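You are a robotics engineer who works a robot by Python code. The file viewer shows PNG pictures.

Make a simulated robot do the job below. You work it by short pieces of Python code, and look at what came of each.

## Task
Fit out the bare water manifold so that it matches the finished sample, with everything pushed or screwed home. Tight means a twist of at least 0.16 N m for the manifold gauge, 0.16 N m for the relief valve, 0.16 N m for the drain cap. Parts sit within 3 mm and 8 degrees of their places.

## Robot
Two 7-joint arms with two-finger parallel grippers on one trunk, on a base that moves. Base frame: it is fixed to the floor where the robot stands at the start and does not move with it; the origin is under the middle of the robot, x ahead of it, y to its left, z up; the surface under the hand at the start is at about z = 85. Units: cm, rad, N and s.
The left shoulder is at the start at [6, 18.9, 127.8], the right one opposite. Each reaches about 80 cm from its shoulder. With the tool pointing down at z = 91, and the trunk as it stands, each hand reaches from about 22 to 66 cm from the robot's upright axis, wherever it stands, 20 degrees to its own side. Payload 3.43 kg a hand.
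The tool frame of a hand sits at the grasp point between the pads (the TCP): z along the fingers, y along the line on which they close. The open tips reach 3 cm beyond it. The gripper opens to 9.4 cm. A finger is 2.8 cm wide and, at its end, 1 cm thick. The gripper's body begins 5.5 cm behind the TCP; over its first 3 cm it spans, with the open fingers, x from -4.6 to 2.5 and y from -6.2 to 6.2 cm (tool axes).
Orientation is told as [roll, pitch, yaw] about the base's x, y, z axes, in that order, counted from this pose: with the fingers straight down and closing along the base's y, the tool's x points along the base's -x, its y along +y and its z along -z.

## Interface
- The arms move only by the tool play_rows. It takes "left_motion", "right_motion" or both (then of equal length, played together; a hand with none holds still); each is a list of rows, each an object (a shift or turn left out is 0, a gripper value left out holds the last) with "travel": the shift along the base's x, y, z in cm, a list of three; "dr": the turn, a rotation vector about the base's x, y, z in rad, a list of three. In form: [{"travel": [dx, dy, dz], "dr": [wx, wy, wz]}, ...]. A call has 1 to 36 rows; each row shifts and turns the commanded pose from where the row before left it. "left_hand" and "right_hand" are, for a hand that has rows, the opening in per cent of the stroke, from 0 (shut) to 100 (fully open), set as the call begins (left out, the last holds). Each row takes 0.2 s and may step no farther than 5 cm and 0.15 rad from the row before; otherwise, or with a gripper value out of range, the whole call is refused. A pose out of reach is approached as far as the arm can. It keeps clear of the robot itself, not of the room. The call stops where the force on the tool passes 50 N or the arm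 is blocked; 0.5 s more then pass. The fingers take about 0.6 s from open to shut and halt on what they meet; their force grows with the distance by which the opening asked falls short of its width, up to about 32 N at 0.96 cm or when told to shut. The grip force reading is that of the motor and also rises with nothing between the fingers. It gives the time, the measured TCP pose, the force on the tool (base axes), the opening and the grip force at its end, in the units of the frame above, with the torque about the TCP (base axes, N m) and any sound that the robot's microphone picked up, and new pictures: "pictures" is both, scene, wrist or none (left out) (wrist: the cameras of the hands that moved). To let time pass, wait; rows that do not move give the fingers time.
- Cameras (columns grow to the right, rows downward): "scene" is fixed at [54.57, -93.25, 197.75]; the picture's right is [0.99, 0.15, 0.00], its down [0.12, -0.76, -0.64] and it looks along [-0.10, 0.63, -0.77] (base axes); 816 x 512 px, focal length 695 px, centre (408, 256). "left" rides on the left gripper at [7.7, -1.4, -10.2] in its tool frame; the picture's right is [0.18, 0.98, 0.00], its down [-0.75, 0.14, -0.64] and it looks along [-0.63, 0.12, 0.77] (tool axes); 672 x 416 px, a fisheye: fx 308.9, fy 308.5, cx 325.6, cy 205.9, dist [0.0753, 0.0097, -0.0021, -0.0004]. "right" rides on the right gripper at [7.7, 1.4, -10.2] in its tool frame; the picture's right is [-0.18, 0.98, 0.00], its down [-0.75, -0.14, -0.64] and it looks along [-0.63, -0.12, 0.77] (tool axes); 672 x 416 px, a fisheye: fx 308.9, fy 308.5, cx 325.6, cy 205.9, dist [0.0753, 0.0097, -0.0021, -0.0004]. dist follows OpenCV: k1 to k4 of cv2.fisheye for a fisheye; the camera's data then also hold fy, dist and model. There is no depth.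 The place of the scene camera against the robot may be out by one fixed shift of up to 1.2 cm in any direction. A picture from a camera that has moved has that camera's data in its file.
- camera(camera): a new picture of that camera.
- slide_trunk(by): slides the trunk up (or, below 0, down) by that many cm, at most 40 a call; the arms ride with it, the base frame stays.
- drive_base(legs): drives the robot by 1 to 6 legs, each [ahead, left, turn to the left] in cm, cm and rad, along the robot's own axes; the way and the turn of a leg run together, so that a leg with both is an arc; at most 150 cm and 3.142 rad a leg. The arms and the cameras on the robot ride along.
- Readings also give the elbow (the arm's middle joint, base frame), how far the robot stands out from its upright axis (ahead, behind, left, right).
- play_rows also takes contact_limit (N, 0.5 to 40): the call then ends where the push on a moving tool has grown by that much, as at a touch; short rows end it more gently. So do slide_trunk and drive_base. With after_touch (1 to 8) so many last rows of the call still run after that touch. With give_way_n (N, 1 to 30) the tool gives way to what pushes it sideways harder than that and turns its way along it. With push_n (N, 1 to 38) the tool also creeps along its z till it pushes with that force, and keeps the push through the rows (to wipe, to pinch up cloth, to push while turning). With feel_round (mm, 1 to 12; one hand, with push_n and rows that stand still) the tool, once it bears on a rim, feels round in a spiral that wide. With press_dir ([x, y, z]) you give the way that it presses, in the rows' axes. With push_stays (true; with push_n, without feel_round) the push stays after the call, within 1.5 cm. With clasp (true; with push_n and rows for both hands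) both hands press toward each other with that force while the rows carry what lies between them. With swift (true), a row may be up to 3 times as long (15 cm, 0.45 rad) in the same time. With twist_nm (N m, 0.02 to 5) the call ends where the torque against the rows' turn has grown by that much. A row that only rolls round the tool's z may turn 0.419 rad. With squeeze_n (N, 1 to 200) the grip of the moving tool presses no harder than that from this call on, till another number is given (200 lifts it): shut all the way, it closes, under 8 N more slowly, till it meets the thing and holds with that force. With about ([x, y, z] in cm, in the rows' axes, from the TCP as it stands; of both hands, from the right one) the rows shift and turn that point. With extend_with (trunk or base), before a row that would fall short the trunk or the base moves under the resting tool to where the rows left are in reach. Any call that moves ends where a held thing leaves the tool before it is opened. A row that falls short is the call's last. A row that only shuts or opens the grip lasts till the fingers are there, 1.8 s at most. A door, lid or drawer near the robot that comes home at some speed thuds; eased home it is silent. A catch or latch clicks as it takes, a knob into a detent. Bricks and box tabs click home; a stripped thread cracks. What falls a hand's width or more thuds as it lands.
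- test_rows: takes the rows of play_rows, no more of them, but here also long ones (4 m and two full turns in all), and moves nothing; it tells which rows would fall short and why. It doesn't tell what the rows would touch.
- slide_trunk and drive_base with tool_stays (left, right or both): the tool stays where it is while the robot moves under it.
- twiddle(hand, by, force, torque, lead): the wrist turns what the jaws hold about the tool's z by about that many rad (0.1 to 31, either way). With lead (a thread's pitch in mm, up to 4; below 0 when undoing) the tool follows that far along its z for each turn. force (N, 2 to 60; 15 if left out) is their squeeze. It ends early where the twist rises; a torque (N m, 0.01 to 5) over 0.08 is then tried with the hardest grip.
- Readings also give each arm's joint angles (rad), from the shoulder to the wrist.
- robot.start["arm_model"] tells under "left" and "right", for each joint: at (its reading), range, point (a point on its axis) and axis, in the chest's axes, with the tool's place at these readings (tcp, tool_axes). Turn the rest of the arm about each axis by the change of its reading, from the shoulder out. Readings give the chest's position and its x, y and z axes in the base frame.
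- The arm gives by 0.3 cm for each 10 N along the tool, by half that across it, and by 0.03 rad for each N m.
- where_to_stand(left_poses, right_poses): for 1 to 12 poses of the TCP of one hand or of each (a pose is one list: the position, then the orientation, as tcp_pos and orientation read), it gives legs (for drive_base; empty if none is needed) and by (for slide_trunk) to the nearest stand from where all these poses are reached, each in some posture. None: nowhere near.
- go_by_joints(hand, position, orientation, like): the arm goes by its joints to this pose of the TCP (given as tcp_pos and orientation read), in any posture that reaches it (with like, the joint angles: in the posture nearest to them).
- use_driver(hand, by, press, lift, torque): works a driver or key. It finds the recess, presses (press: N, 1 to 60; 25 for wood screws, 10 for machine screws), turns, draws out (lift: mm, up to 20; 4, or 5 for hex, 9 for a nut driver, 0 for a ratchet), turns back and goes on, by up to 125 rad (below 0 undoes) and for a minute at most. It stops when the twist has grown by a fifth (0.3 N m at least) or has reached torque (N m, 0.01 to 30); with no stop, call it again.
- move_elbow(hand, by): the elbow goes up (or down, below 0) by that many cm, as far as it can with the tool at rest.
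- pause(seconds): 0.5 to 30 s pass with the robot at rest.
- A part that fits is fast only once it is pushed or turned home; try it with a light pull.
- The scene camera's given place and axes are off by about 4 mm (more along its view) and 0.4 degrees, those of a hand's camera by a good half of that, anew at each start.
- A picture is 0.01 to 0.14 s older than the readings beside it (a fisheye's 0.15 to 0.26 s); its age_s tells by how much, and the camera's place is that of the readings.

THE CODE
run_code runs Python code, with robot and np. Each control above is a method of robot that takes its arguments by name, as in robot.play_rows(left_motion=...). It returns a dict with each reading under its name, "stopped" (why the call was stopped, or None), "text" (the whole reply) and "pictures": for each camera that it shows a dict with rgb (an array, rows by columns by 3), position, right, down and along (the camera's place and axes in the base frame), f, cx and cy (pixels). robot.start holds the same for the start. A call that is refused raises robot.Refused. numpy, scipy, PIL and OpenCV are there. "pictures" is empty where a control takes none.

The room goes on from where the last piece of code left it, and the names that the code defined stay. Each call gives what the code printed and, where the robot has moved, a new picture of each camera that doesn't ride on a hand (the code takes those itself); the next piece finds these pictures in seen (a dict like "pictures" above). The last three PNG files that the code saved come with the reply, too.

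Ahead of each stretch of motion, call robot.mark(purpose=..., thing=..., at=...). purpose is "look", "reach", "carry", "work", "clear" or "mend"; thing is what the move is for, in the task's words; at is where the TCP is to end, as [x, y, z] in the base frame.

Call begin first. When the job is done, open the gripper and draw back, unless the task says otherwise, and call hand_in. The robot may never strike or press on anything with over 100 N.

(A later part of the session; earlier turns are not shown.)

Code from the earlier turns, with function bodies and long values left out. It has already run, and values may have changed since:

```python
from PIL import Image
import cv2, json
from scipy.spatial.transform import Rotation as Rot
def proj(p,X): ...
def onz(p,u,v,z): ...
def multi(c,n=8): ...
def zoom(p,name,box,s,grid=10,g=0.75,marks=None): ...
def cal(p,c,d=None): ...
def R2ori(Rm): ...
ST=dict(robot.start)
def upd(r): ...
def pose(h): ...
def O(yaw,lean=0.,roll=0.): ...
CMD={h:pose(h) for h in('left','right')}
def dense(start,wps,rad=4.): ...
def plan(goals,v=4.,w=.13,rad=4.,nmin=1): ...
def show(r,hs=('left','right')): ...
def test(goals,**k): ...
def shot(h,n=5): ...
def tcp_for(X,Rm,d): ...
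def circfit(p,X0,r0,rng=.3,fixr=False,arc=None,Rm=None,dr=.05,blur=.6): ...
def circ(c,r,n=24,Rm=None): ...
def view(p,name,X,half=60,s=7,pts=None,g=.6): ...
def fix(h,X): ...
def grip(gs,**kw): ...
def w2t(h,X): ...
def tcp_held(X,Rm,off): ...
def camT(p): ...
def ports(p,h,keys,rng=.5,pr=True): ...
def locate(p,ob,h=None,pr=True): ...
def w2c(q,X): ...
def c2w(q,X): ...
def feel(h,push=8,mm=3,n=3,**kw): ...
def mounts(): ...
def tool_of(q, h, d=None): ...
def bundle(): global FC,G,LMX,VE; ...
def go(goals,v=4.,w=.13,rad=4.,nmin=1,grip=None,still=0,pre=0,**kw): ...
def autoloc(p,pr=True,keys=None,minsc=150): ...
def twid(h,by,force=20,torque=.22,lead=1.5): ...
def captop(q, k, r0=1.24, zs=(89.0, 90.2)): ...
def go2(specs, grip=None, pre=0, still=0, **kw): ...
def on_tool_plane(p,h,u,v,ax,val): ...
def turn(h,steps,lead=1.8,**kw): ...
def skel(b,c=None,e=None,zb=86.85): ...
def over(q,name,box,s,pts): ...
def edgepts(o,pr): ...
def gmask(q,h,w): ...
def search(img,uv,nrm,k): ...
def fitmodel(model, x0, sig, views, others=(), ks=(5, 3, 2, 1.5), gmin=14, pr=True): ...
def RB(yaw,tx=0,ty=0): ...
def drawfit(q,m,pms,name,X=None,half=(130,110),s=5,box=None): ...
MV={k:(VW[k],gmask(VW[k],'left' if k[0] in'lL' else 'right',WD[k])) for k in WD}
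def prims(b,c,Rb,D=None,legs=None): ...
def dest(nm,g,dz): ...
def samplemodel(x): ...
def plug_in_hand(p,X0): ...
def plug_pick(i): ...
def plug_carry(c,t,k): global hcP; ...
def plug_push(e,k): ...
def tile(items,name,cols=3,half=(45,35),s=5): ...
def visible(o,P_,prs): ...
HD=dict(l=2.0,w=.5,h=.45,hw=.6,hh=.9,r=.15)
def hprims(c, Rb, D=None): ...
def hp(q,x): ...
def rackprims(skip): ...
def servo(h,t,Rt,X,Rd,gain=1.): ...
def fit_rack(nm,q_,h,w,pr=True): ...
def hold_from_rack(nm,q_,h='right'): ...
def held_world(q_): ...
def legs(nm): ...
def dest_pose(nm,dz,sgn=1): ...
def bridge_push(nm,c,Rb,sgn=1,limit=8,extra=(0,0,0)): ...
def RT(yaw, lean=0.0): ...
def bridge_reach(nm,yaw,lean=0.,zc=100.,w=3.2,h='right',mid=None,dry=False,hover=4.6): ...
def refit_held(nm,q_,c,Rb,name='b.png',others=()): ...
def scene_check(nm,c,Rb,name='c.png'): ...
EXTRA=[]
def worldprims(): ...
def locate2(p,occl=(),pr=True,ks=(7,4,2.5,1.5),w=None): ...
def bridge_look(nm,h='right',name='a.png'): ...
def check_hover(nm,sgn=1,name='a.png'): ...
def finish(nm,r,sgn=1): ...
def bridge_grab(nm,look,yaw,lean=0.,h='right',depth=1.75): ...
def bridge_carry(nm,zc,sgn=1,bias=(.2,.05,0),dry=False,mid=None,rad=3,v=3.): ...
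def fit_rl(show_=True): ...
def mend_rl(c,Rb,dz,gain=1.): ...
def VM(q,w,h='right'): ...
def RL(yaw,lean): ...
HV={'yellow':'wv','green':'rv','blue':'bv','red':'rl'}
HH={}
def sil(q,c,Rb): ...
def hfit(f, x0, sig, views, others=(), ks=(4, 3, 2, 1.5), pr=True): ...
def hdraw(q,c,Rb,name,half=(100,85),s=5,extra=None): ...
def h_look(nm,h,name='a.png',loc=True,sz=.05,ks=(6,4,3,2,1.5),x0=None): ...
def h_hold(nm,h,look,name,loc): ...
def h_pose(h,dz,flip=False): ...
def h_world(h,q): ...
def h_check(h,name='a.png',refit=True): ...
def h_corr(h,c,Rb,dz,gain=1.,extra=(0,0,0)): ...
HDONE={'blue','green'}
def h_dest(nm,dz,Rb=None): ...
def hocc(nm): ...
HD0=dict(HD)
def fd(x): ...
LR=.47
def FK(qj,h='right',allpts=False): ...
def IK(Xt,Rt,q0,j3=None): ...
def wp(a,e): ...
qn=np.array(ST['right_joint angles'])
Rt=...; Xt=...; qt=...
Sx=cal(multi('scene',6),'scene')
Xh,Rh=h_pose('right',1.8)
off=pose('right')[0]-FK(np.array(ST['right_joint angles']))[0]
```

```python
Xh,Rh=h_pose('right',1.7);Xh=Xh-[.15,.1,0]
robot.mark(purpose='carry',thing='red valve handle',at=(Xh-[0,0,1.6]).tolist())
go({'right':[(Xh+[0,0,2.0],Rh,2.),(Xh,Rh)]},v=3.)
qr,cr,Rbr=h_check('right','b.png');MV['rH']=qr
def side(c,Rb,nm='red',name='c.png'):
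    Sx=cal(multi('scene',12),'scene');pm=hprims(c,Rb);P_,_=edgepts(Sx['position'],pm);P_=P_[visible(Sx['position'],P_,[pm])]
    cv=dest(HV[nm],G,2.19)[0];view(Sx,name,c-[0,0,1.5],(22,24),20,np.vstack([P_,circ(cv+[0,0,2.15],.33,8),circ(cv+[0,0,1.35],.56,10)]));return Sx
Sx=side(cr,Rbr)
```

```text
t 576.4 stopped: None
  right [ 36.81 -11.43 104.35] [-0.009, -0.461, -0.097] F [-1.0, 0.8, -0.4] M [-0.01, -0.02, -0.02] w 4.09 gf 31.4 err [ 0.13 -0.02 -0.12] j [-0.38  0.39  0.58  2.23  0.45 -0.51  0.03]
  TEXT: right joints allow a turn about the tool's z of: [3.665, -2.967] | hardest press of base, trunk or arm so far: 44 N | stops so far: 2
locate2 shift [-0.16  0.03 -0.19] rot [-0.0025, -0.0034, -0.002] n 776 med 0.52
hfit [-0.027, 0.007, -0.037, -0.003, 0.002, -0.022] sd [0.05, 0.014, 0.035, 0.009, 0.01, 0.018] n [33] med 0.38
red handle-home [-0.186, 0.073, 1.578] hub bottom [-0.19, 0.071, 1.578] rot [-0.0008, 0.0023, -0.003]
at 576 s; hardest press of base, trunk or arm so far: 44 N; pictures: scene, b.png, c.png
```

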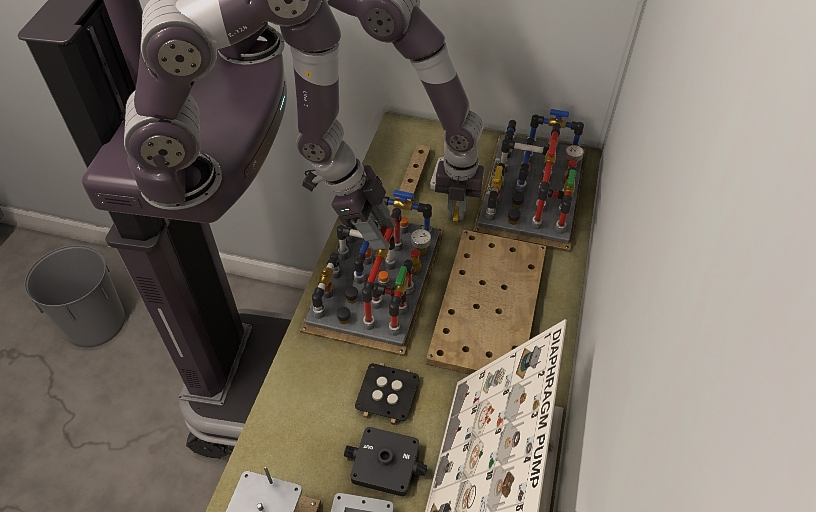

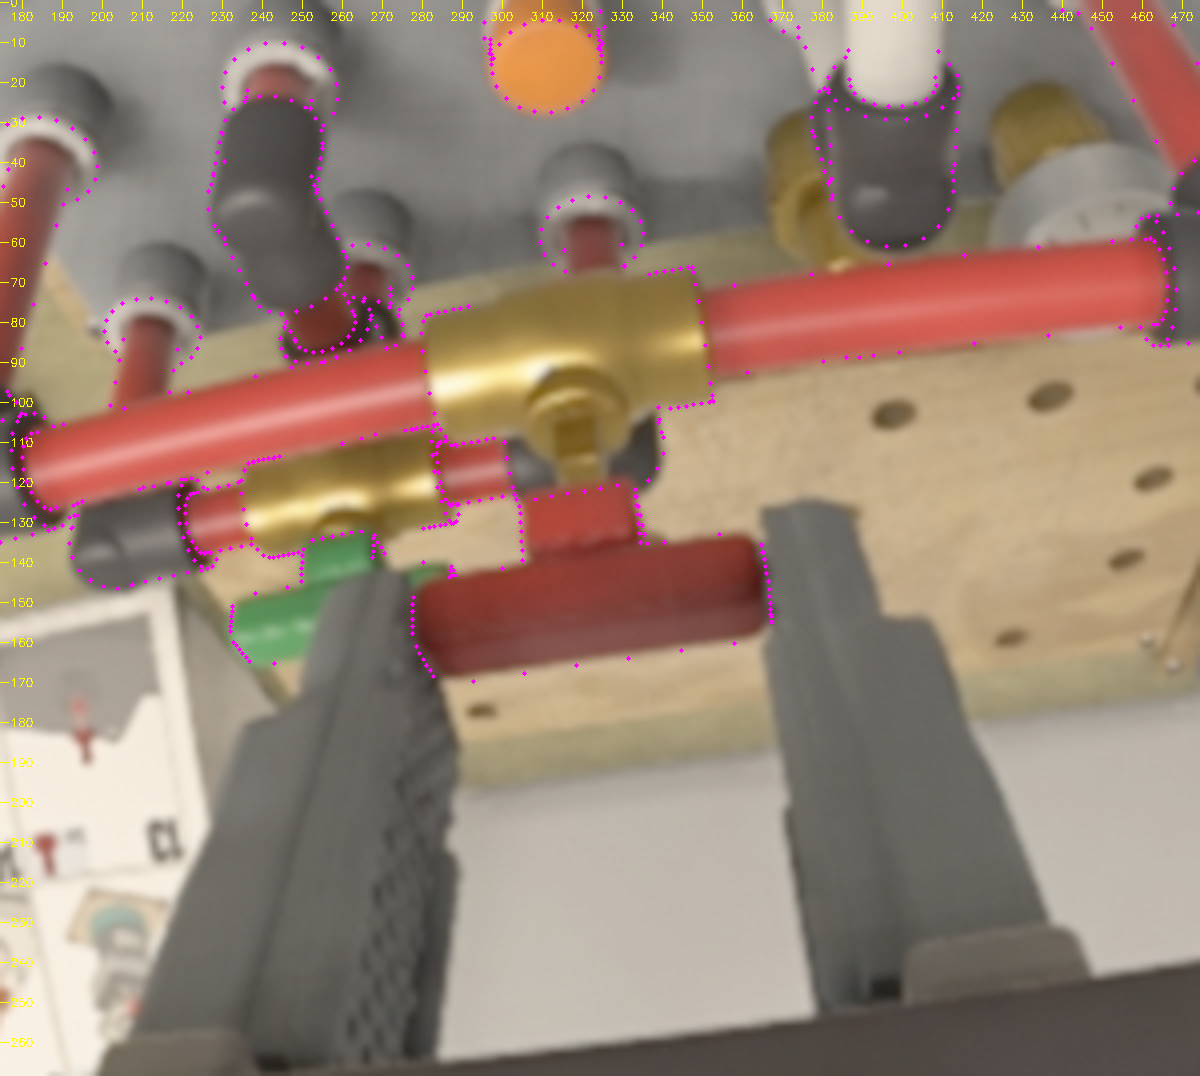

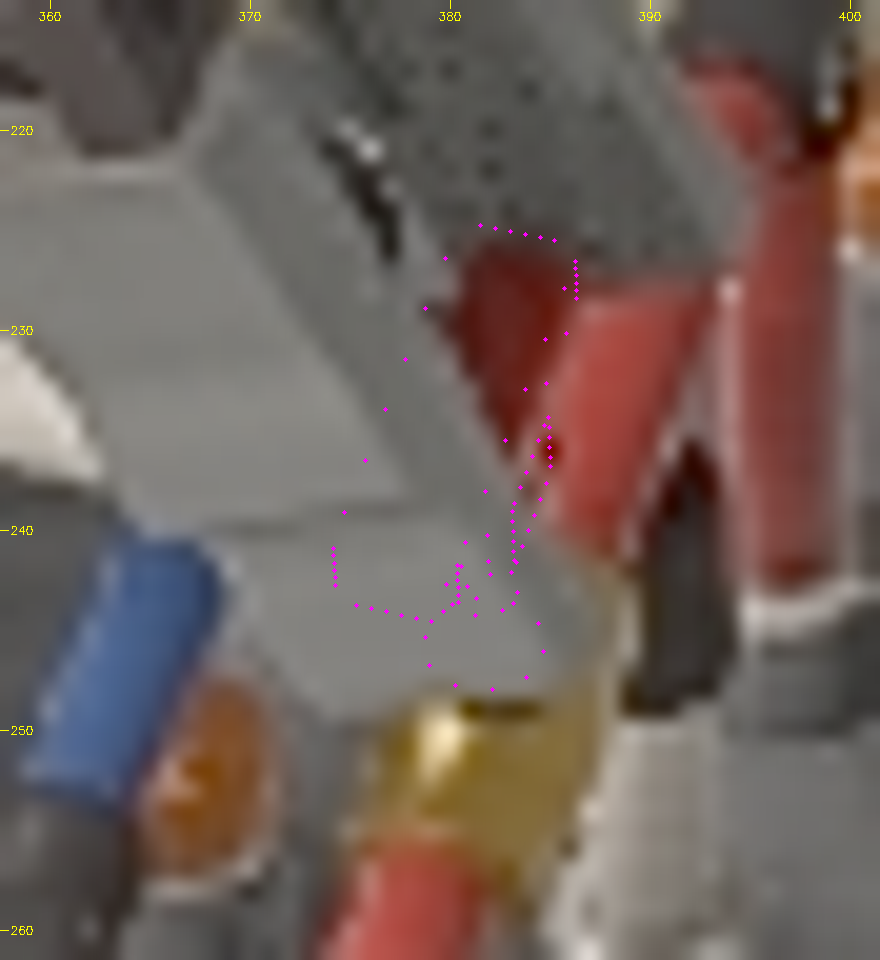

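```python
dv=HH['right']['pt']+[0,0,.8]-np.array([7.7,1.4,-10.2]);dv/=np.linalg.norm(dv);HH['right']['pt']=HH['right']['pt']+.15*dv+[0,0,.02]
HD.update(l=2.08,hw=.70,w=.58)
qr,cr,Rbr=h_check('right','b.png')
robot.mark(purpose='work',thing='red valve handle',at=(CMD['right'][0]-[0,0,1.5]).tolist())
go({'right':[h_corr('right',cr,Rbr,.95)]},v=.3,nmin=2,still=1)
qr,cr,Rbr=h_check('right','b.png');Sx=side(cr,Rbr)
```

```text
locate2 shift [-0.16  0.03 -0.19] rot [-0.0026, -0.0035, -0.0018] n 773 med 0.5
hfit [-0.027, 0.005, -0.023, -0.004, 0.002, -0.02] sd [0.047, 0.014, 0.032, 0.009, 0.01, 0.018] n [33] med 0.44
red handle-home [-0.056, 0.044, 1.478] hub bottom [-0.06, 0.043, 1.478] rot [-0.0009, 0.0023, -0.0028]
t 577.5 stopped: None
  right [ 36.7  -11.39 103.99] [-0.009, -0.461, -0.095] F [0.0, 0.2, -0.5] M [-0.01, 0.03, 0.01] w 4.09 gf 32.3 err [-0.04  0.07  0.05] j [-0.38  0.4   0.59  2.21  0.44 -0.52  0.04]
  TEXT: right joints allow a turn about the tool's z of: [3.665, -2.967] | hardest press of base, trunk or arm so far: 44 N | stops so far: 2
locate2 shift [-0.16  0.05 -0.14] rot [-0.0009, -0.004, -0.0031] n 759 med 0.52
hfit [-0.028, 0.023, -0.012, -0.001, 0.004, -0.023] sd [0.044, 0.014, 0.03, 0.008, 0.011, 0.017] n [33] med 0.44
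red handle-home [-0.016, -0.027, 1.03] hub bottom [-0.023, -0.029, 1.03] rot [-0.0009, 0.0035, -0.0013]
at 578 s; hardest press of base, trunk or arm so far: 44 N; pictures: scene, b.png, c.png
```

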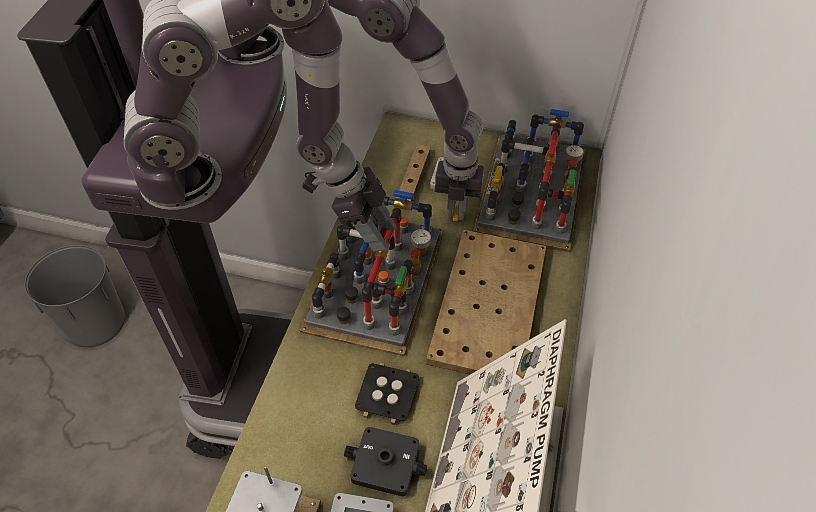

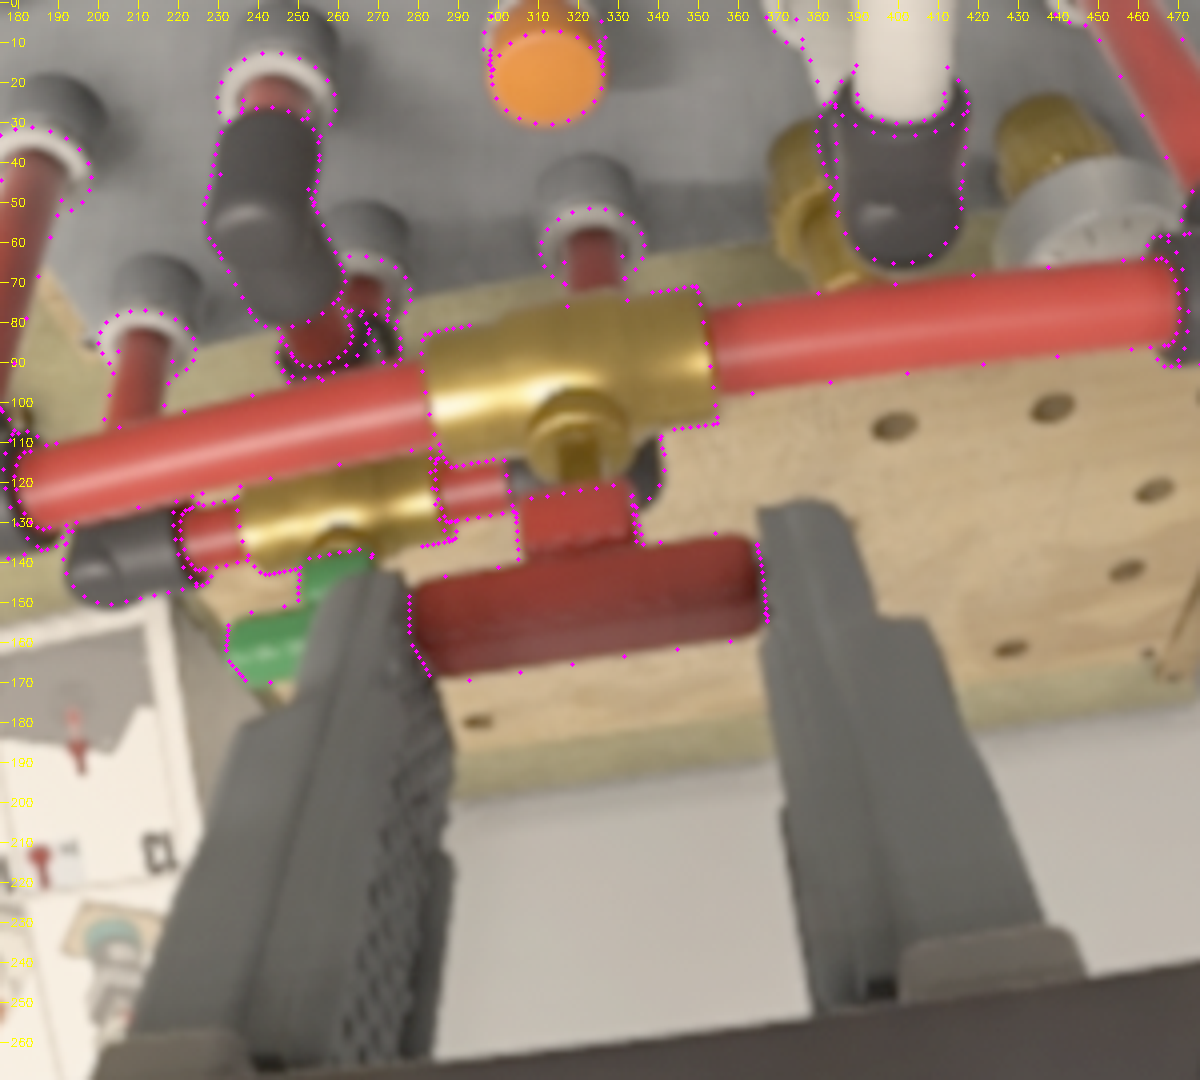

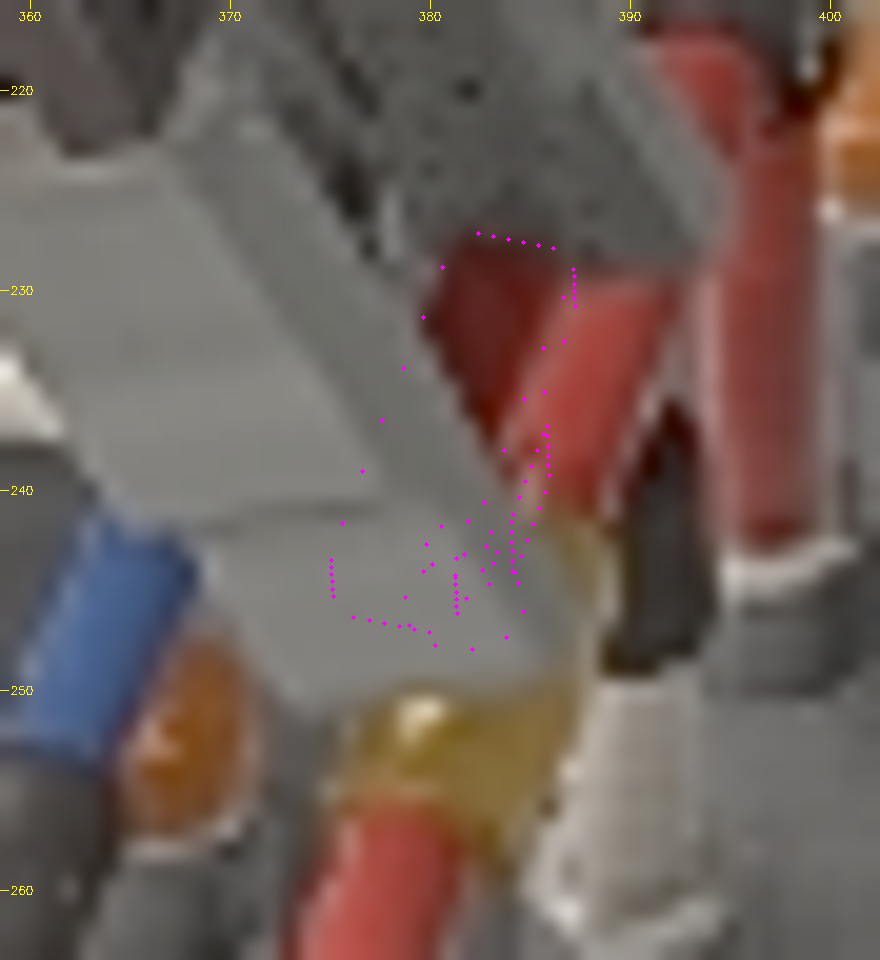

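```python
p0,R0=CMD['right']
r=go({'right':[(p0+[.04,.02,-.2],R0,.05),(p0+[.04,.02,-1.8],R0)]},v=.2,contact_limit=11,still=2)
qr,cr,Rbr=h_check('right','b.png')
```

```text
t 579.9 stopped: stopped in row 9 (right hand): the force on the tool changed by as much as was asked; the commanded pose now lies on the row's line, as far along as the tool got
  right [ 36.75 -11.41 102.96] [-0.016, -0.47, -0.09] F [1.2, 1.3, -0.2] M [-0.12, -0.03, 0.01] w 4.09 gf 32.2 err [0. 0. 0.] j [-0.38  0.43  0.61  2.19  0.44 -0.55  0.05]
  TEXT: right joints allow a turn about the tool's z of: [3.665, -3.142] | heard: snap | hardest press of base, trunk or arm so far: 44 N | stops so far: 2 | stopped in row 9 (right hand): the force on the tool changed by as much as was asked; the commanded pose now lies on the row's line, as far along as the tool got
locate2 shift [-0.32  0.04 -0.14] rot [-0.0014, -0.0052, -0.0003] n 748 med 0.54
hfit [-0.043, 0.01, -0.016, 0.006, 0.002, 0.008] sd [0.049, 0.017, 0.034, 0.01, 0.01, 0.015] n [32] med 0.63
red handle-home [0.073, 0.004, -0.057] hub bottom [0.083, -0.011, -0.057] rot [-0.0085, -0.0054, -0.0014]
at 580 s; hardest press of base, trunk or arm so far: 44 N; pictures: scene, b.png
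```

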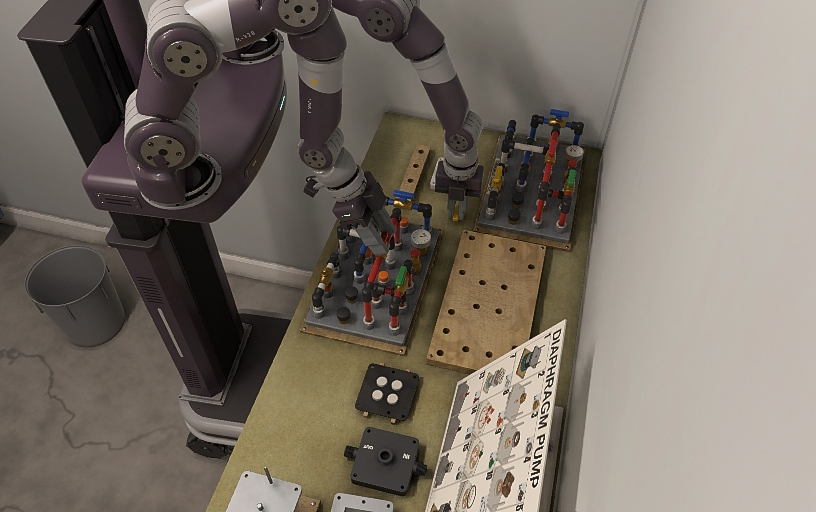

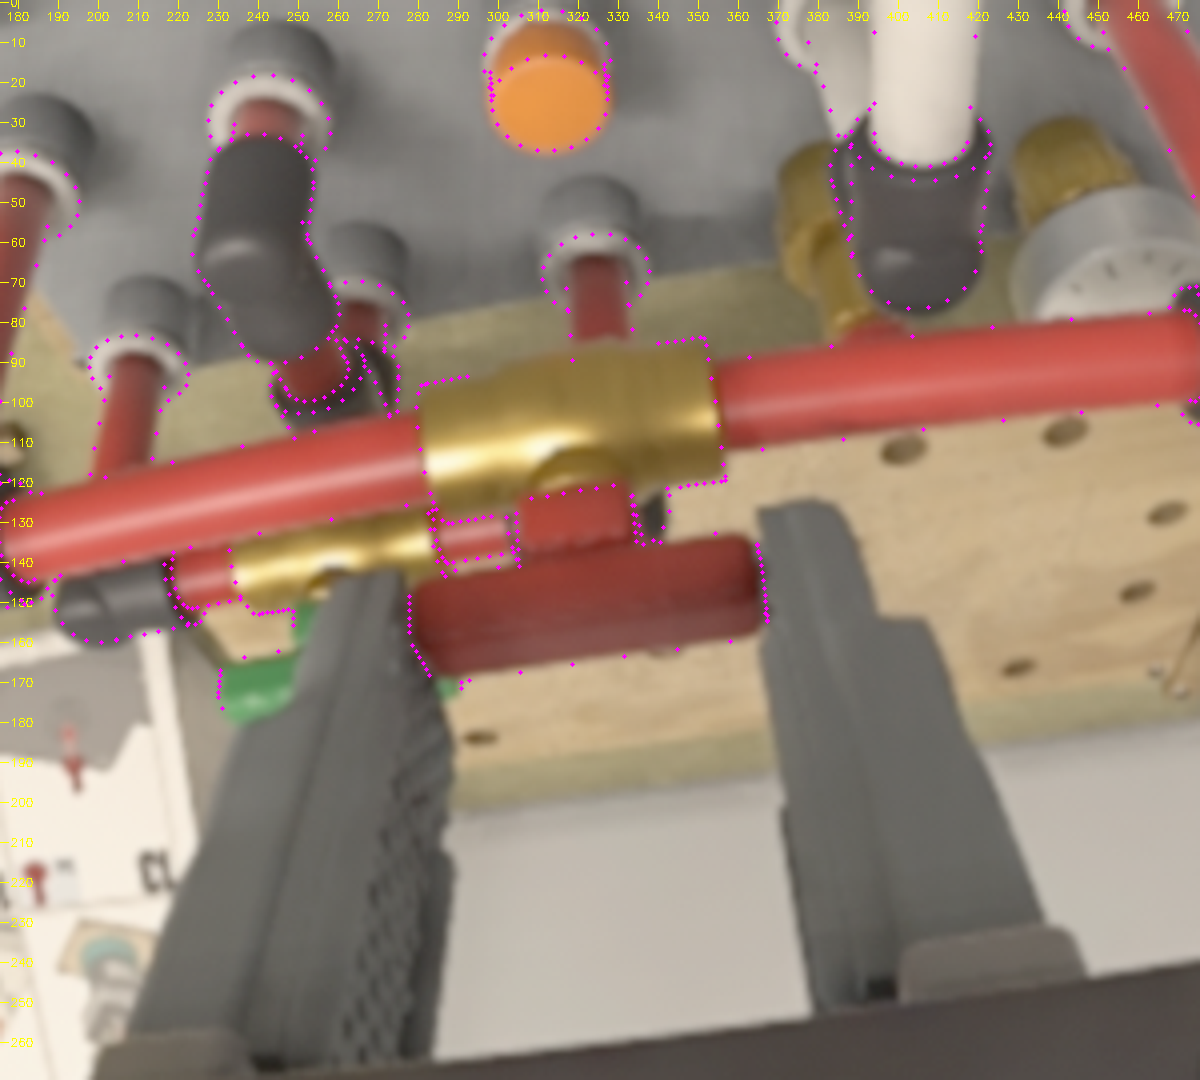

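```python
HDONE.add('red');HD.update(HD0);EXTRA.append(hprims(*h_dest('red',0)))
# yellow in the hand, with the same model as served for blue
h='left';q=cal(shot(h),h);c0,Rb0=h_world(h,q);f=lambda e:(c0+Rb0@e[:3],Rb0@Rot.from_rotvec(e[3:]).as_matrix())
e=hfit(f,np.zeros(6),np.array([.05,.15,.15,.01,.01,.01]),[VM(q,1.09,h)],ks=(3,2,1.5));t_,R_=tool_of(q,h);print('refit in tool',(f(e)[0]-t_)@R_,HH[h]['pt'])
HH[h]['pt']=np.array([.19,.01,2.08])
Xl,Rl=h_pose('left',1.6);print(Xl,R2ori(Rl));Xl=Xl-[.05,0,0]
pl_,pr_=CMD['left'][0],CMD['right'][0];Rr=CMD['right'][1]
gl={'left':[(np.array([pl_[0],pl_[1],104.2]),None,6),(np.array([Xl[0],Xl[1],104.2]),Rl,3.5),(Xl,Rl)],'right':[(pr_+[0,0,5],None,3),(np.array([37,-44,109]),RL(-.68,.38))]}
for h in gl: test({h:gl[h]},v=3.5)
test(gl,v=3.5)
```

```text
hfit [-0.03, 0.174, 0.43, 0.001, 0.001, 0.005] sd [0.031, 0.097, 0.225, 0.01, 0.01, 0.011] n [19] med 0.48
refit in tool [ 0.32 -0.02  1.69] [0.15 0.01 2.13]
[ 27.09 -15.58  98.97] [ 0.   -0.01 -1.68]
{'left': 17}
left hand would fall short: row 12, 13, 14, 15, 16, 17 (row 12: the arm would meet the other arm; short by 3.2 cm and 0.017 rad; no clear posture reaches the last pose from here; it does with the base 7.1 cm ahead and -7.1 to the left; it does with the tool turned by [0.157, -0.209, 0.0] rad about the base axes; with extend_with the robot looks for a place from which the rows are in reach)
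{'right': 12}
every row is in reach
{'left': 17, 'right': 17}
every row is in reach
at 580 s; hardest press of base, trunk or arm so far: 44 N; pictures: scene
```

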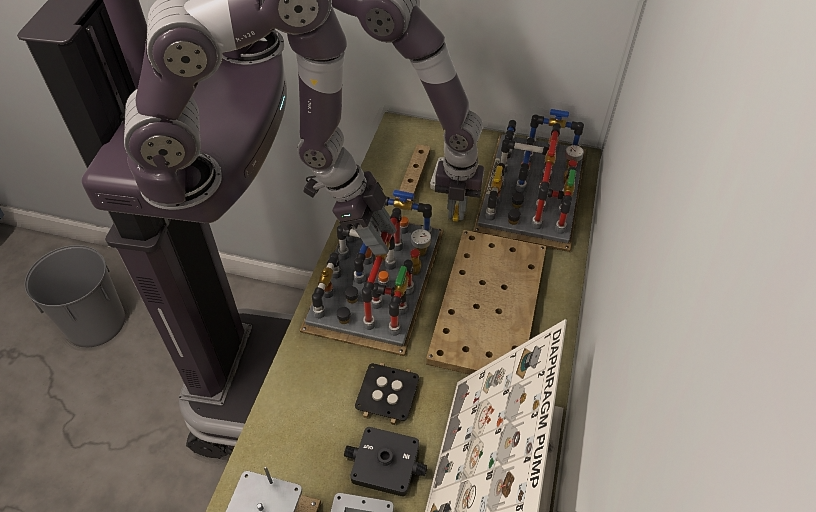

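```python
HH['left']['pt']=np.array([.15,.01,2.13]);Xl,Rl=h_pose('left',1.6);Xl=Xl-[.05,0,0]
gl['left']=[(np.array([pl_[0],pl_[1],104.2]),None,6),(np.array([Xl[0],Xl[1],104.2]),Rl,3.5),(Xl,Rl)]
robot.mark(purpose='carry',thing='yellow valve handle (left hand); the right hand draws clear of the red handle',at=(Xl-[0,0,1.6]).tolist())
go2({'left':(gl['left'],dict(v=3.3)),'right':(gl['right'],dict(v=3.5))},grip={'right':5.6},pre=3)
ql,cl,Rbl=h_check('left');Sx=side(cl,Rbl,'yellow');MV['yH']=ql
```

```text
t 585.4 stopped: None
  left [ 27.04 -15.54  98.97] [0.006, -0.006, -1.681] F [0.2, 0.0, 0.3] M [0.0, -0.01, 0.01] w 1.08 gf 32.2 err [-0.   -0.   -0.05] j [-1.02  0.62  0.7   1.38 -0.    0.43 -0.66]
  right [ 37.13 -43.99 108.84] [0.004, -0.378, -0.679] F [-0.1, -0.1, 0.8] M [0.0, -0.02, 0.0] w 5.6 gf 0.1 err [ 0.13  0.01 -0.16] j [ 0.68  0.39  0.41  2.   -0.1  -0.04  0.1 ]
  TEXT: left joints allow a turn about the tool's z of: [2.269, -3.665] | right joints allow a turn about the tool's z of: [2.967, -5.76] | hardest press of base, trunk or arm so far: 44 N | stops so far: 2
locate2 shift [-0.03 -0.16 -0.11] rot [0.0042, 0.002, 0.0002] n 743 med 0.57
hfit [-0.002, -0.021, 0.003, -0.001, -0.001, -0.005] sd [0.03, 0.024, 0.038, 0.01, 0.01, 0.014] n [14] med 0.37
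yellow handle-home [0.078, -0.189, 1.602] hub bottom [0.078, -0.178, 1.602] rot [0.0059, -0.0, 0.0023]
at 585 s; hardest press of base, trunk or arm so far: 44 N; pictures: scene, a.png, c.png
```

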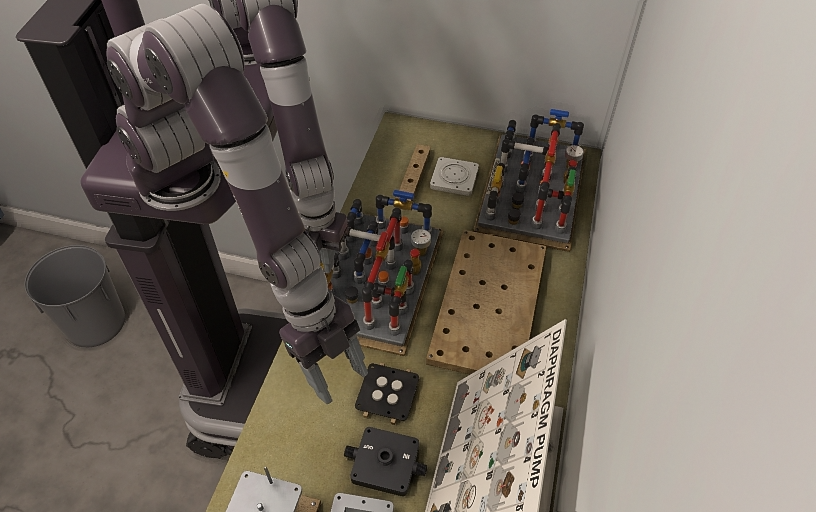

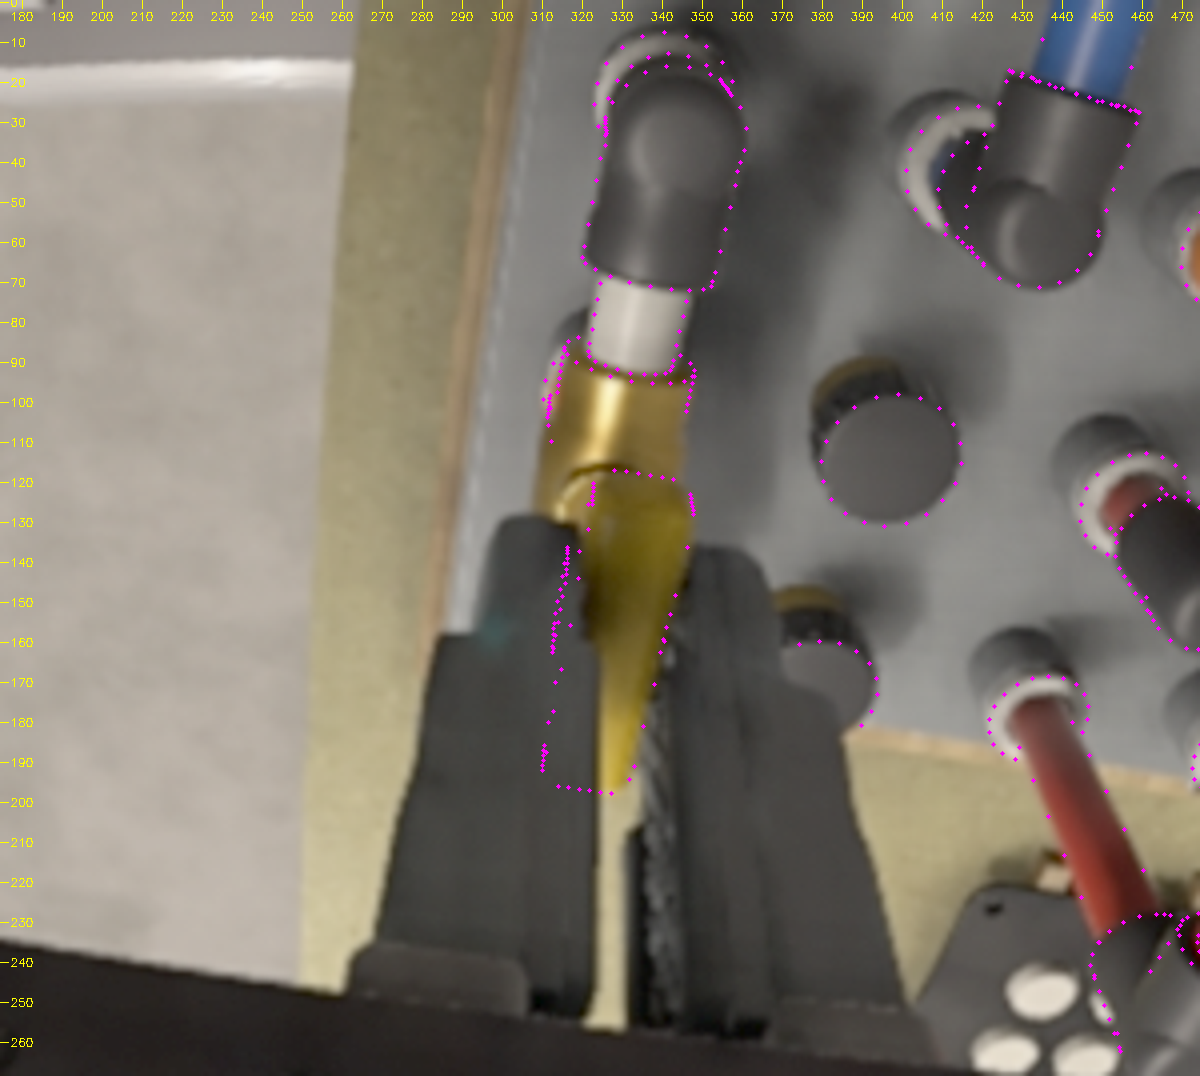

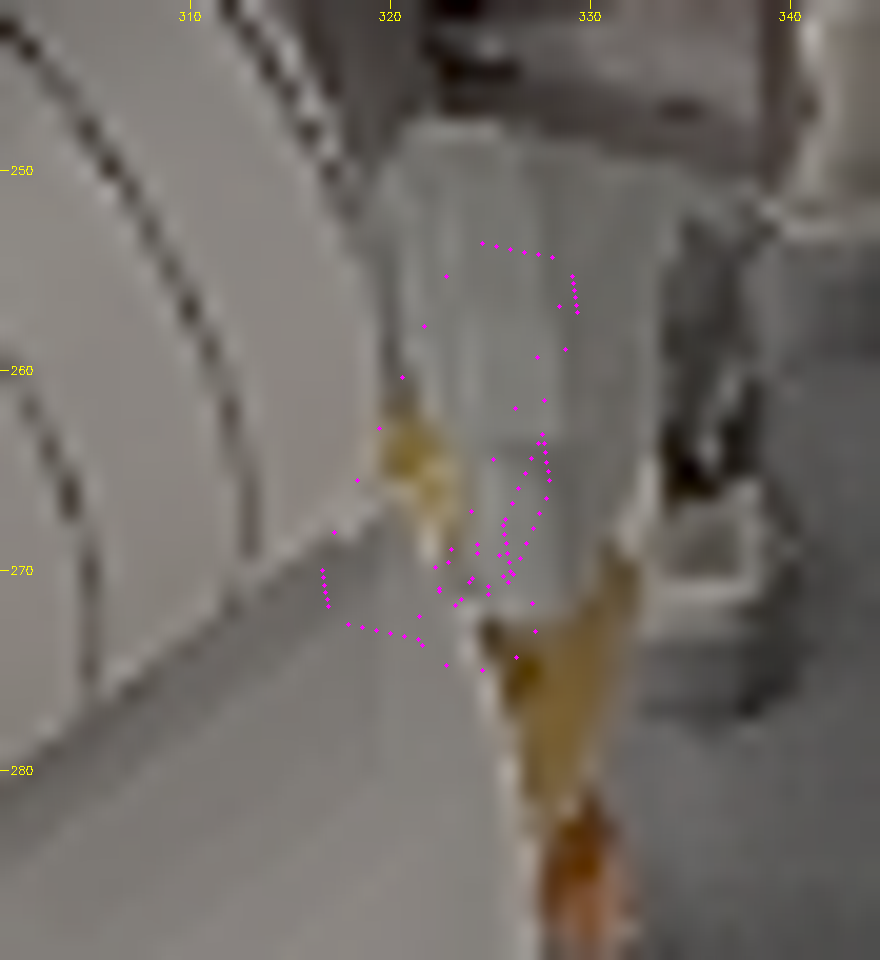

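```python
robot.mark(purpose='work',thing='yellow valve handle',at=(CMD['left'][0]-[0,0,1.6]).tolist())
go({'left':[h_corr('left',cl,Rbl,.95)]},v=.3,nmin=2,still=1)
ql,cl,Rbl=h_check('left')
```

```text
t 586.5 stopped: None
  left [ 27.05 -15.58  98.56] [0.006, -0.006, -1.681] F [-0.6, -0.9, -0.6] M [0.01, 0.03, 0.01] w 1.08 gf 32.5 err [ 0.09 -0.22  0.19] j [-1.02  0.63  0.71  1.37 -0.    0.42 -0.66]
  TEXT: left joints allow a turn about the tool's z of: [2.269, -3.665] | hardest press of base, trunk or arm so far: 44 N | stops so far: 2
locate2 shift [-0.18  0.04 -0.14] rot [0.0033, -0.0004, 0.0004] n 725 med 0.58
hfit [0.017, -0.002, -0.002, 0.0, -0.002, -0.004] sd [0.028, 0.019, 0.035, 0.01, 0.01, 0.014] n [19] med 0.3
yellow handle-home [0.015, 0.081, 0.984] hub bottom [0.016, 0.092, 0.984] rot [0.0063, -0.0006, 0.0032]
at 587 s; hardest press of base, trunk or arm so far: 44 N; pictures: scene, a.png
```

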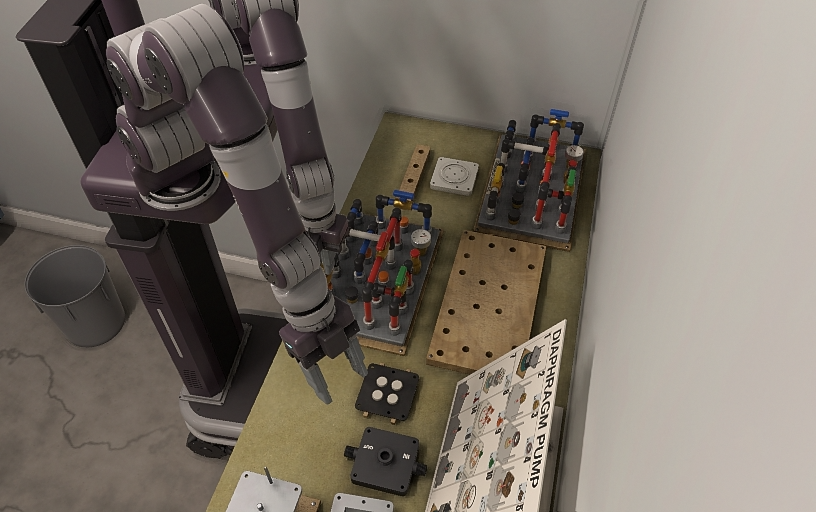

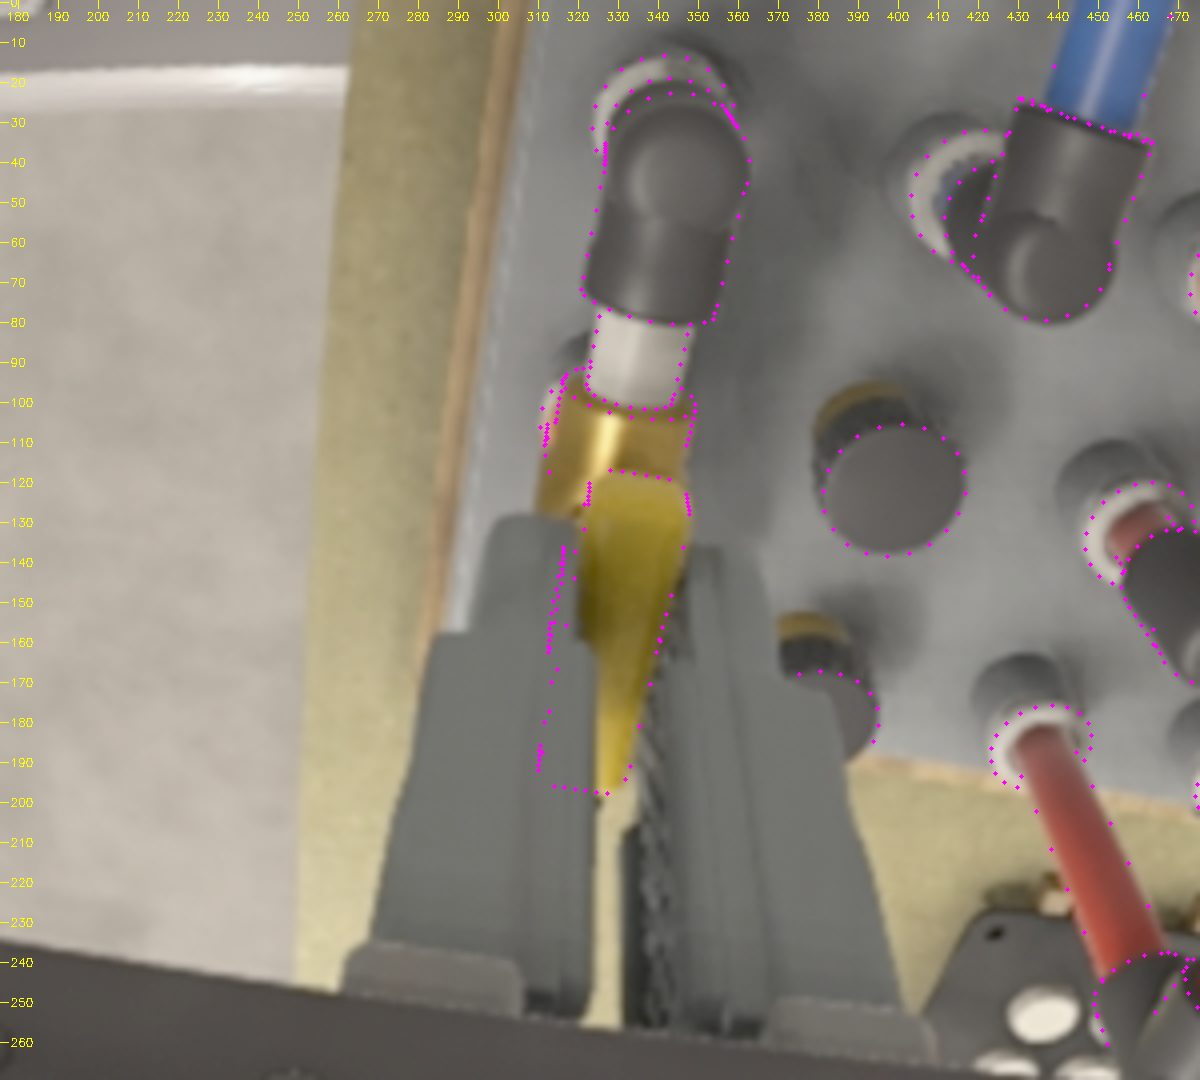

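```python
p0,R0=CMD['left']
r=go({'left':[(p0+[-.01,-.06,-.15],R0,.05),(p0+[-.01,-.06,-1.8],R0)]},v=.2,contact_limit=11,still=2)
ql,cl,Rbl=h_check('left')
```

```text
t 588.7 stopped: stopped in row 8 (left hand): the force on the tool changed by as much as was asked; the commanded pose now lies on the row's line, as far along as the tool got
  left [ 26.93 -15.54  97.61] [0.006, -0.006, -1.68] F [-1.7, 0.9, 0.8] M [-0.08, -0.01, 0.03] w 1.08 gf 31.7 err [0. 0. 0.] j [-1.02  0.65  0.71  1.36  0.    0.4  -0.66]
  TEXT: left joints allow a turn about the tool's z of: [2.269, -3.665] | heard: snap | hardest press of base, trunk or arm so far: 44 N | stops so far: 2 | stopped in row 8 (left hand): the force on the tool changed by as much as was asked; the commanded pose now lies on the row's line, as far along as the tool got
locate2 shift [-0.    0.01 -0.05] rot [0.0016, 0.0002, 0.0008] n 696 med 0.57
hfit [-0.011, 0.003, 0.014, 0.001, -0.001, 0.006] sd [0.03, 0.02, 0.038, 0.01, 0.01, 0.015] n [18] med 0.44
yellow handle-home [0.013, 0.083, 0.148] hub bottom [0.014, 0.09, 0.148] rot [0.0043, -0.0009, 0.0031]
at 589 s; hardest press of base, trunk or arm so far: 44 N; pictures: scene, a.png
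```

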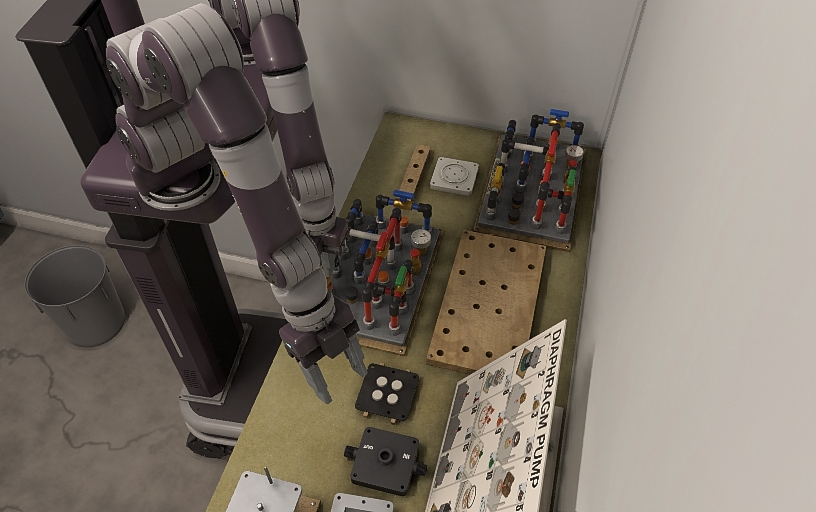

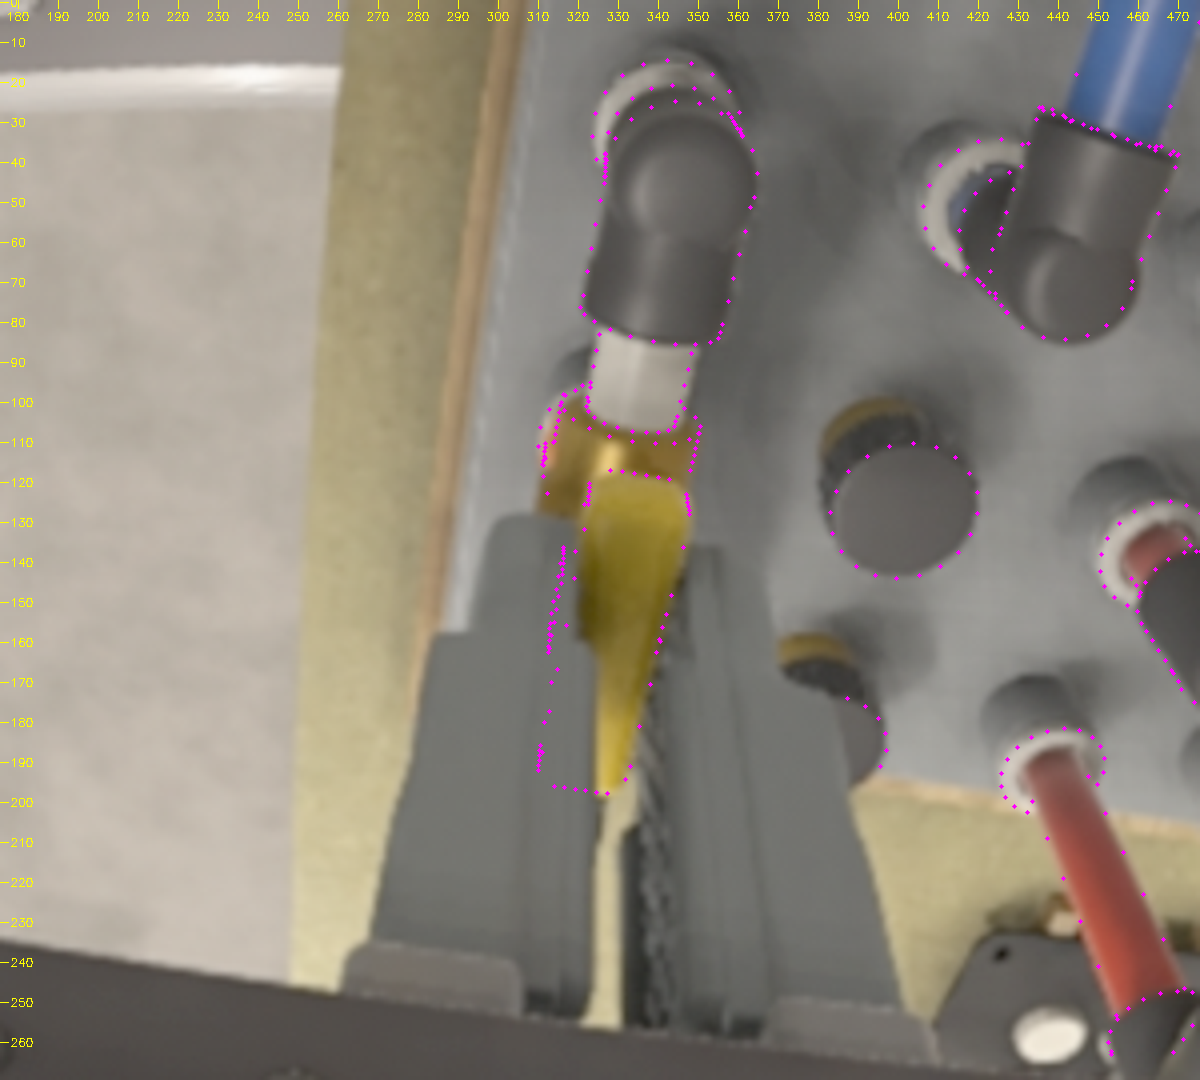

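```python
HDONE.add('yellow');EXTRA.append(hprims(*h_dest('yellow',0)))
pl_=CMD['left'][0];gl={'left':[(pl_+[0,0,9],None,5),(np.array([36,2,114.]),O(-1.45))]}
test(gl,v=3.5)
robot.mark(purpose='clear',thing='yellow valve handle',at=[36,2,114])
go(gl,v=3.5,grip={'left':6.},pre=3)
p=shot('left');q=locate2(p);MV['fin']=q
zoom(q,'a.png',(150,0,520,280),3.5,grid=40,marks=None);a=np.array(Image.open('a.png'));Image.fromarray(a).save('b.png')
for u,v in proj(q,q['pts']): cv2.circle(a,(int(3.5*(u-150+.5)),int(3.5*(v+.5))),1,(255,0,255),-1)
Image.fromarray(a).save('a.png')
Sx=cal(multi('scene',12),'scene');zoom(Sx,'c.png',(320,100,600,360),4.5,grid=20,marks=None)
```

```text
{'left': 10}
every row is in reach
t 592.3 stopped: None
  left [ 36.39   1.99 113.97] [-0.004, -0.002, -1.455] F [0.4, -0.1, -0.6] M [-0.01, 0.0, -0.02] w 6.03 gf 0.0 err [ 0.39 -0.01 -0.03] j [-0.51  0.12  0.64  1.74  0.01  0.65 -0.95]
  TEXT: left joints allow a turn about the tool's z of: [1.92, -3.84] | hardest press of base, trunk or arm so far: 44 N | stops so far: 2
locate2 shift [-0.14  0.15 -0.05] rot [0.001, -0.0031, 0.0016] n 1182 med 0.48
at 592 s; hardest press of base, trunk or arm so far: 44 N; pictures: scene, b.png, a.png, c.png
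```

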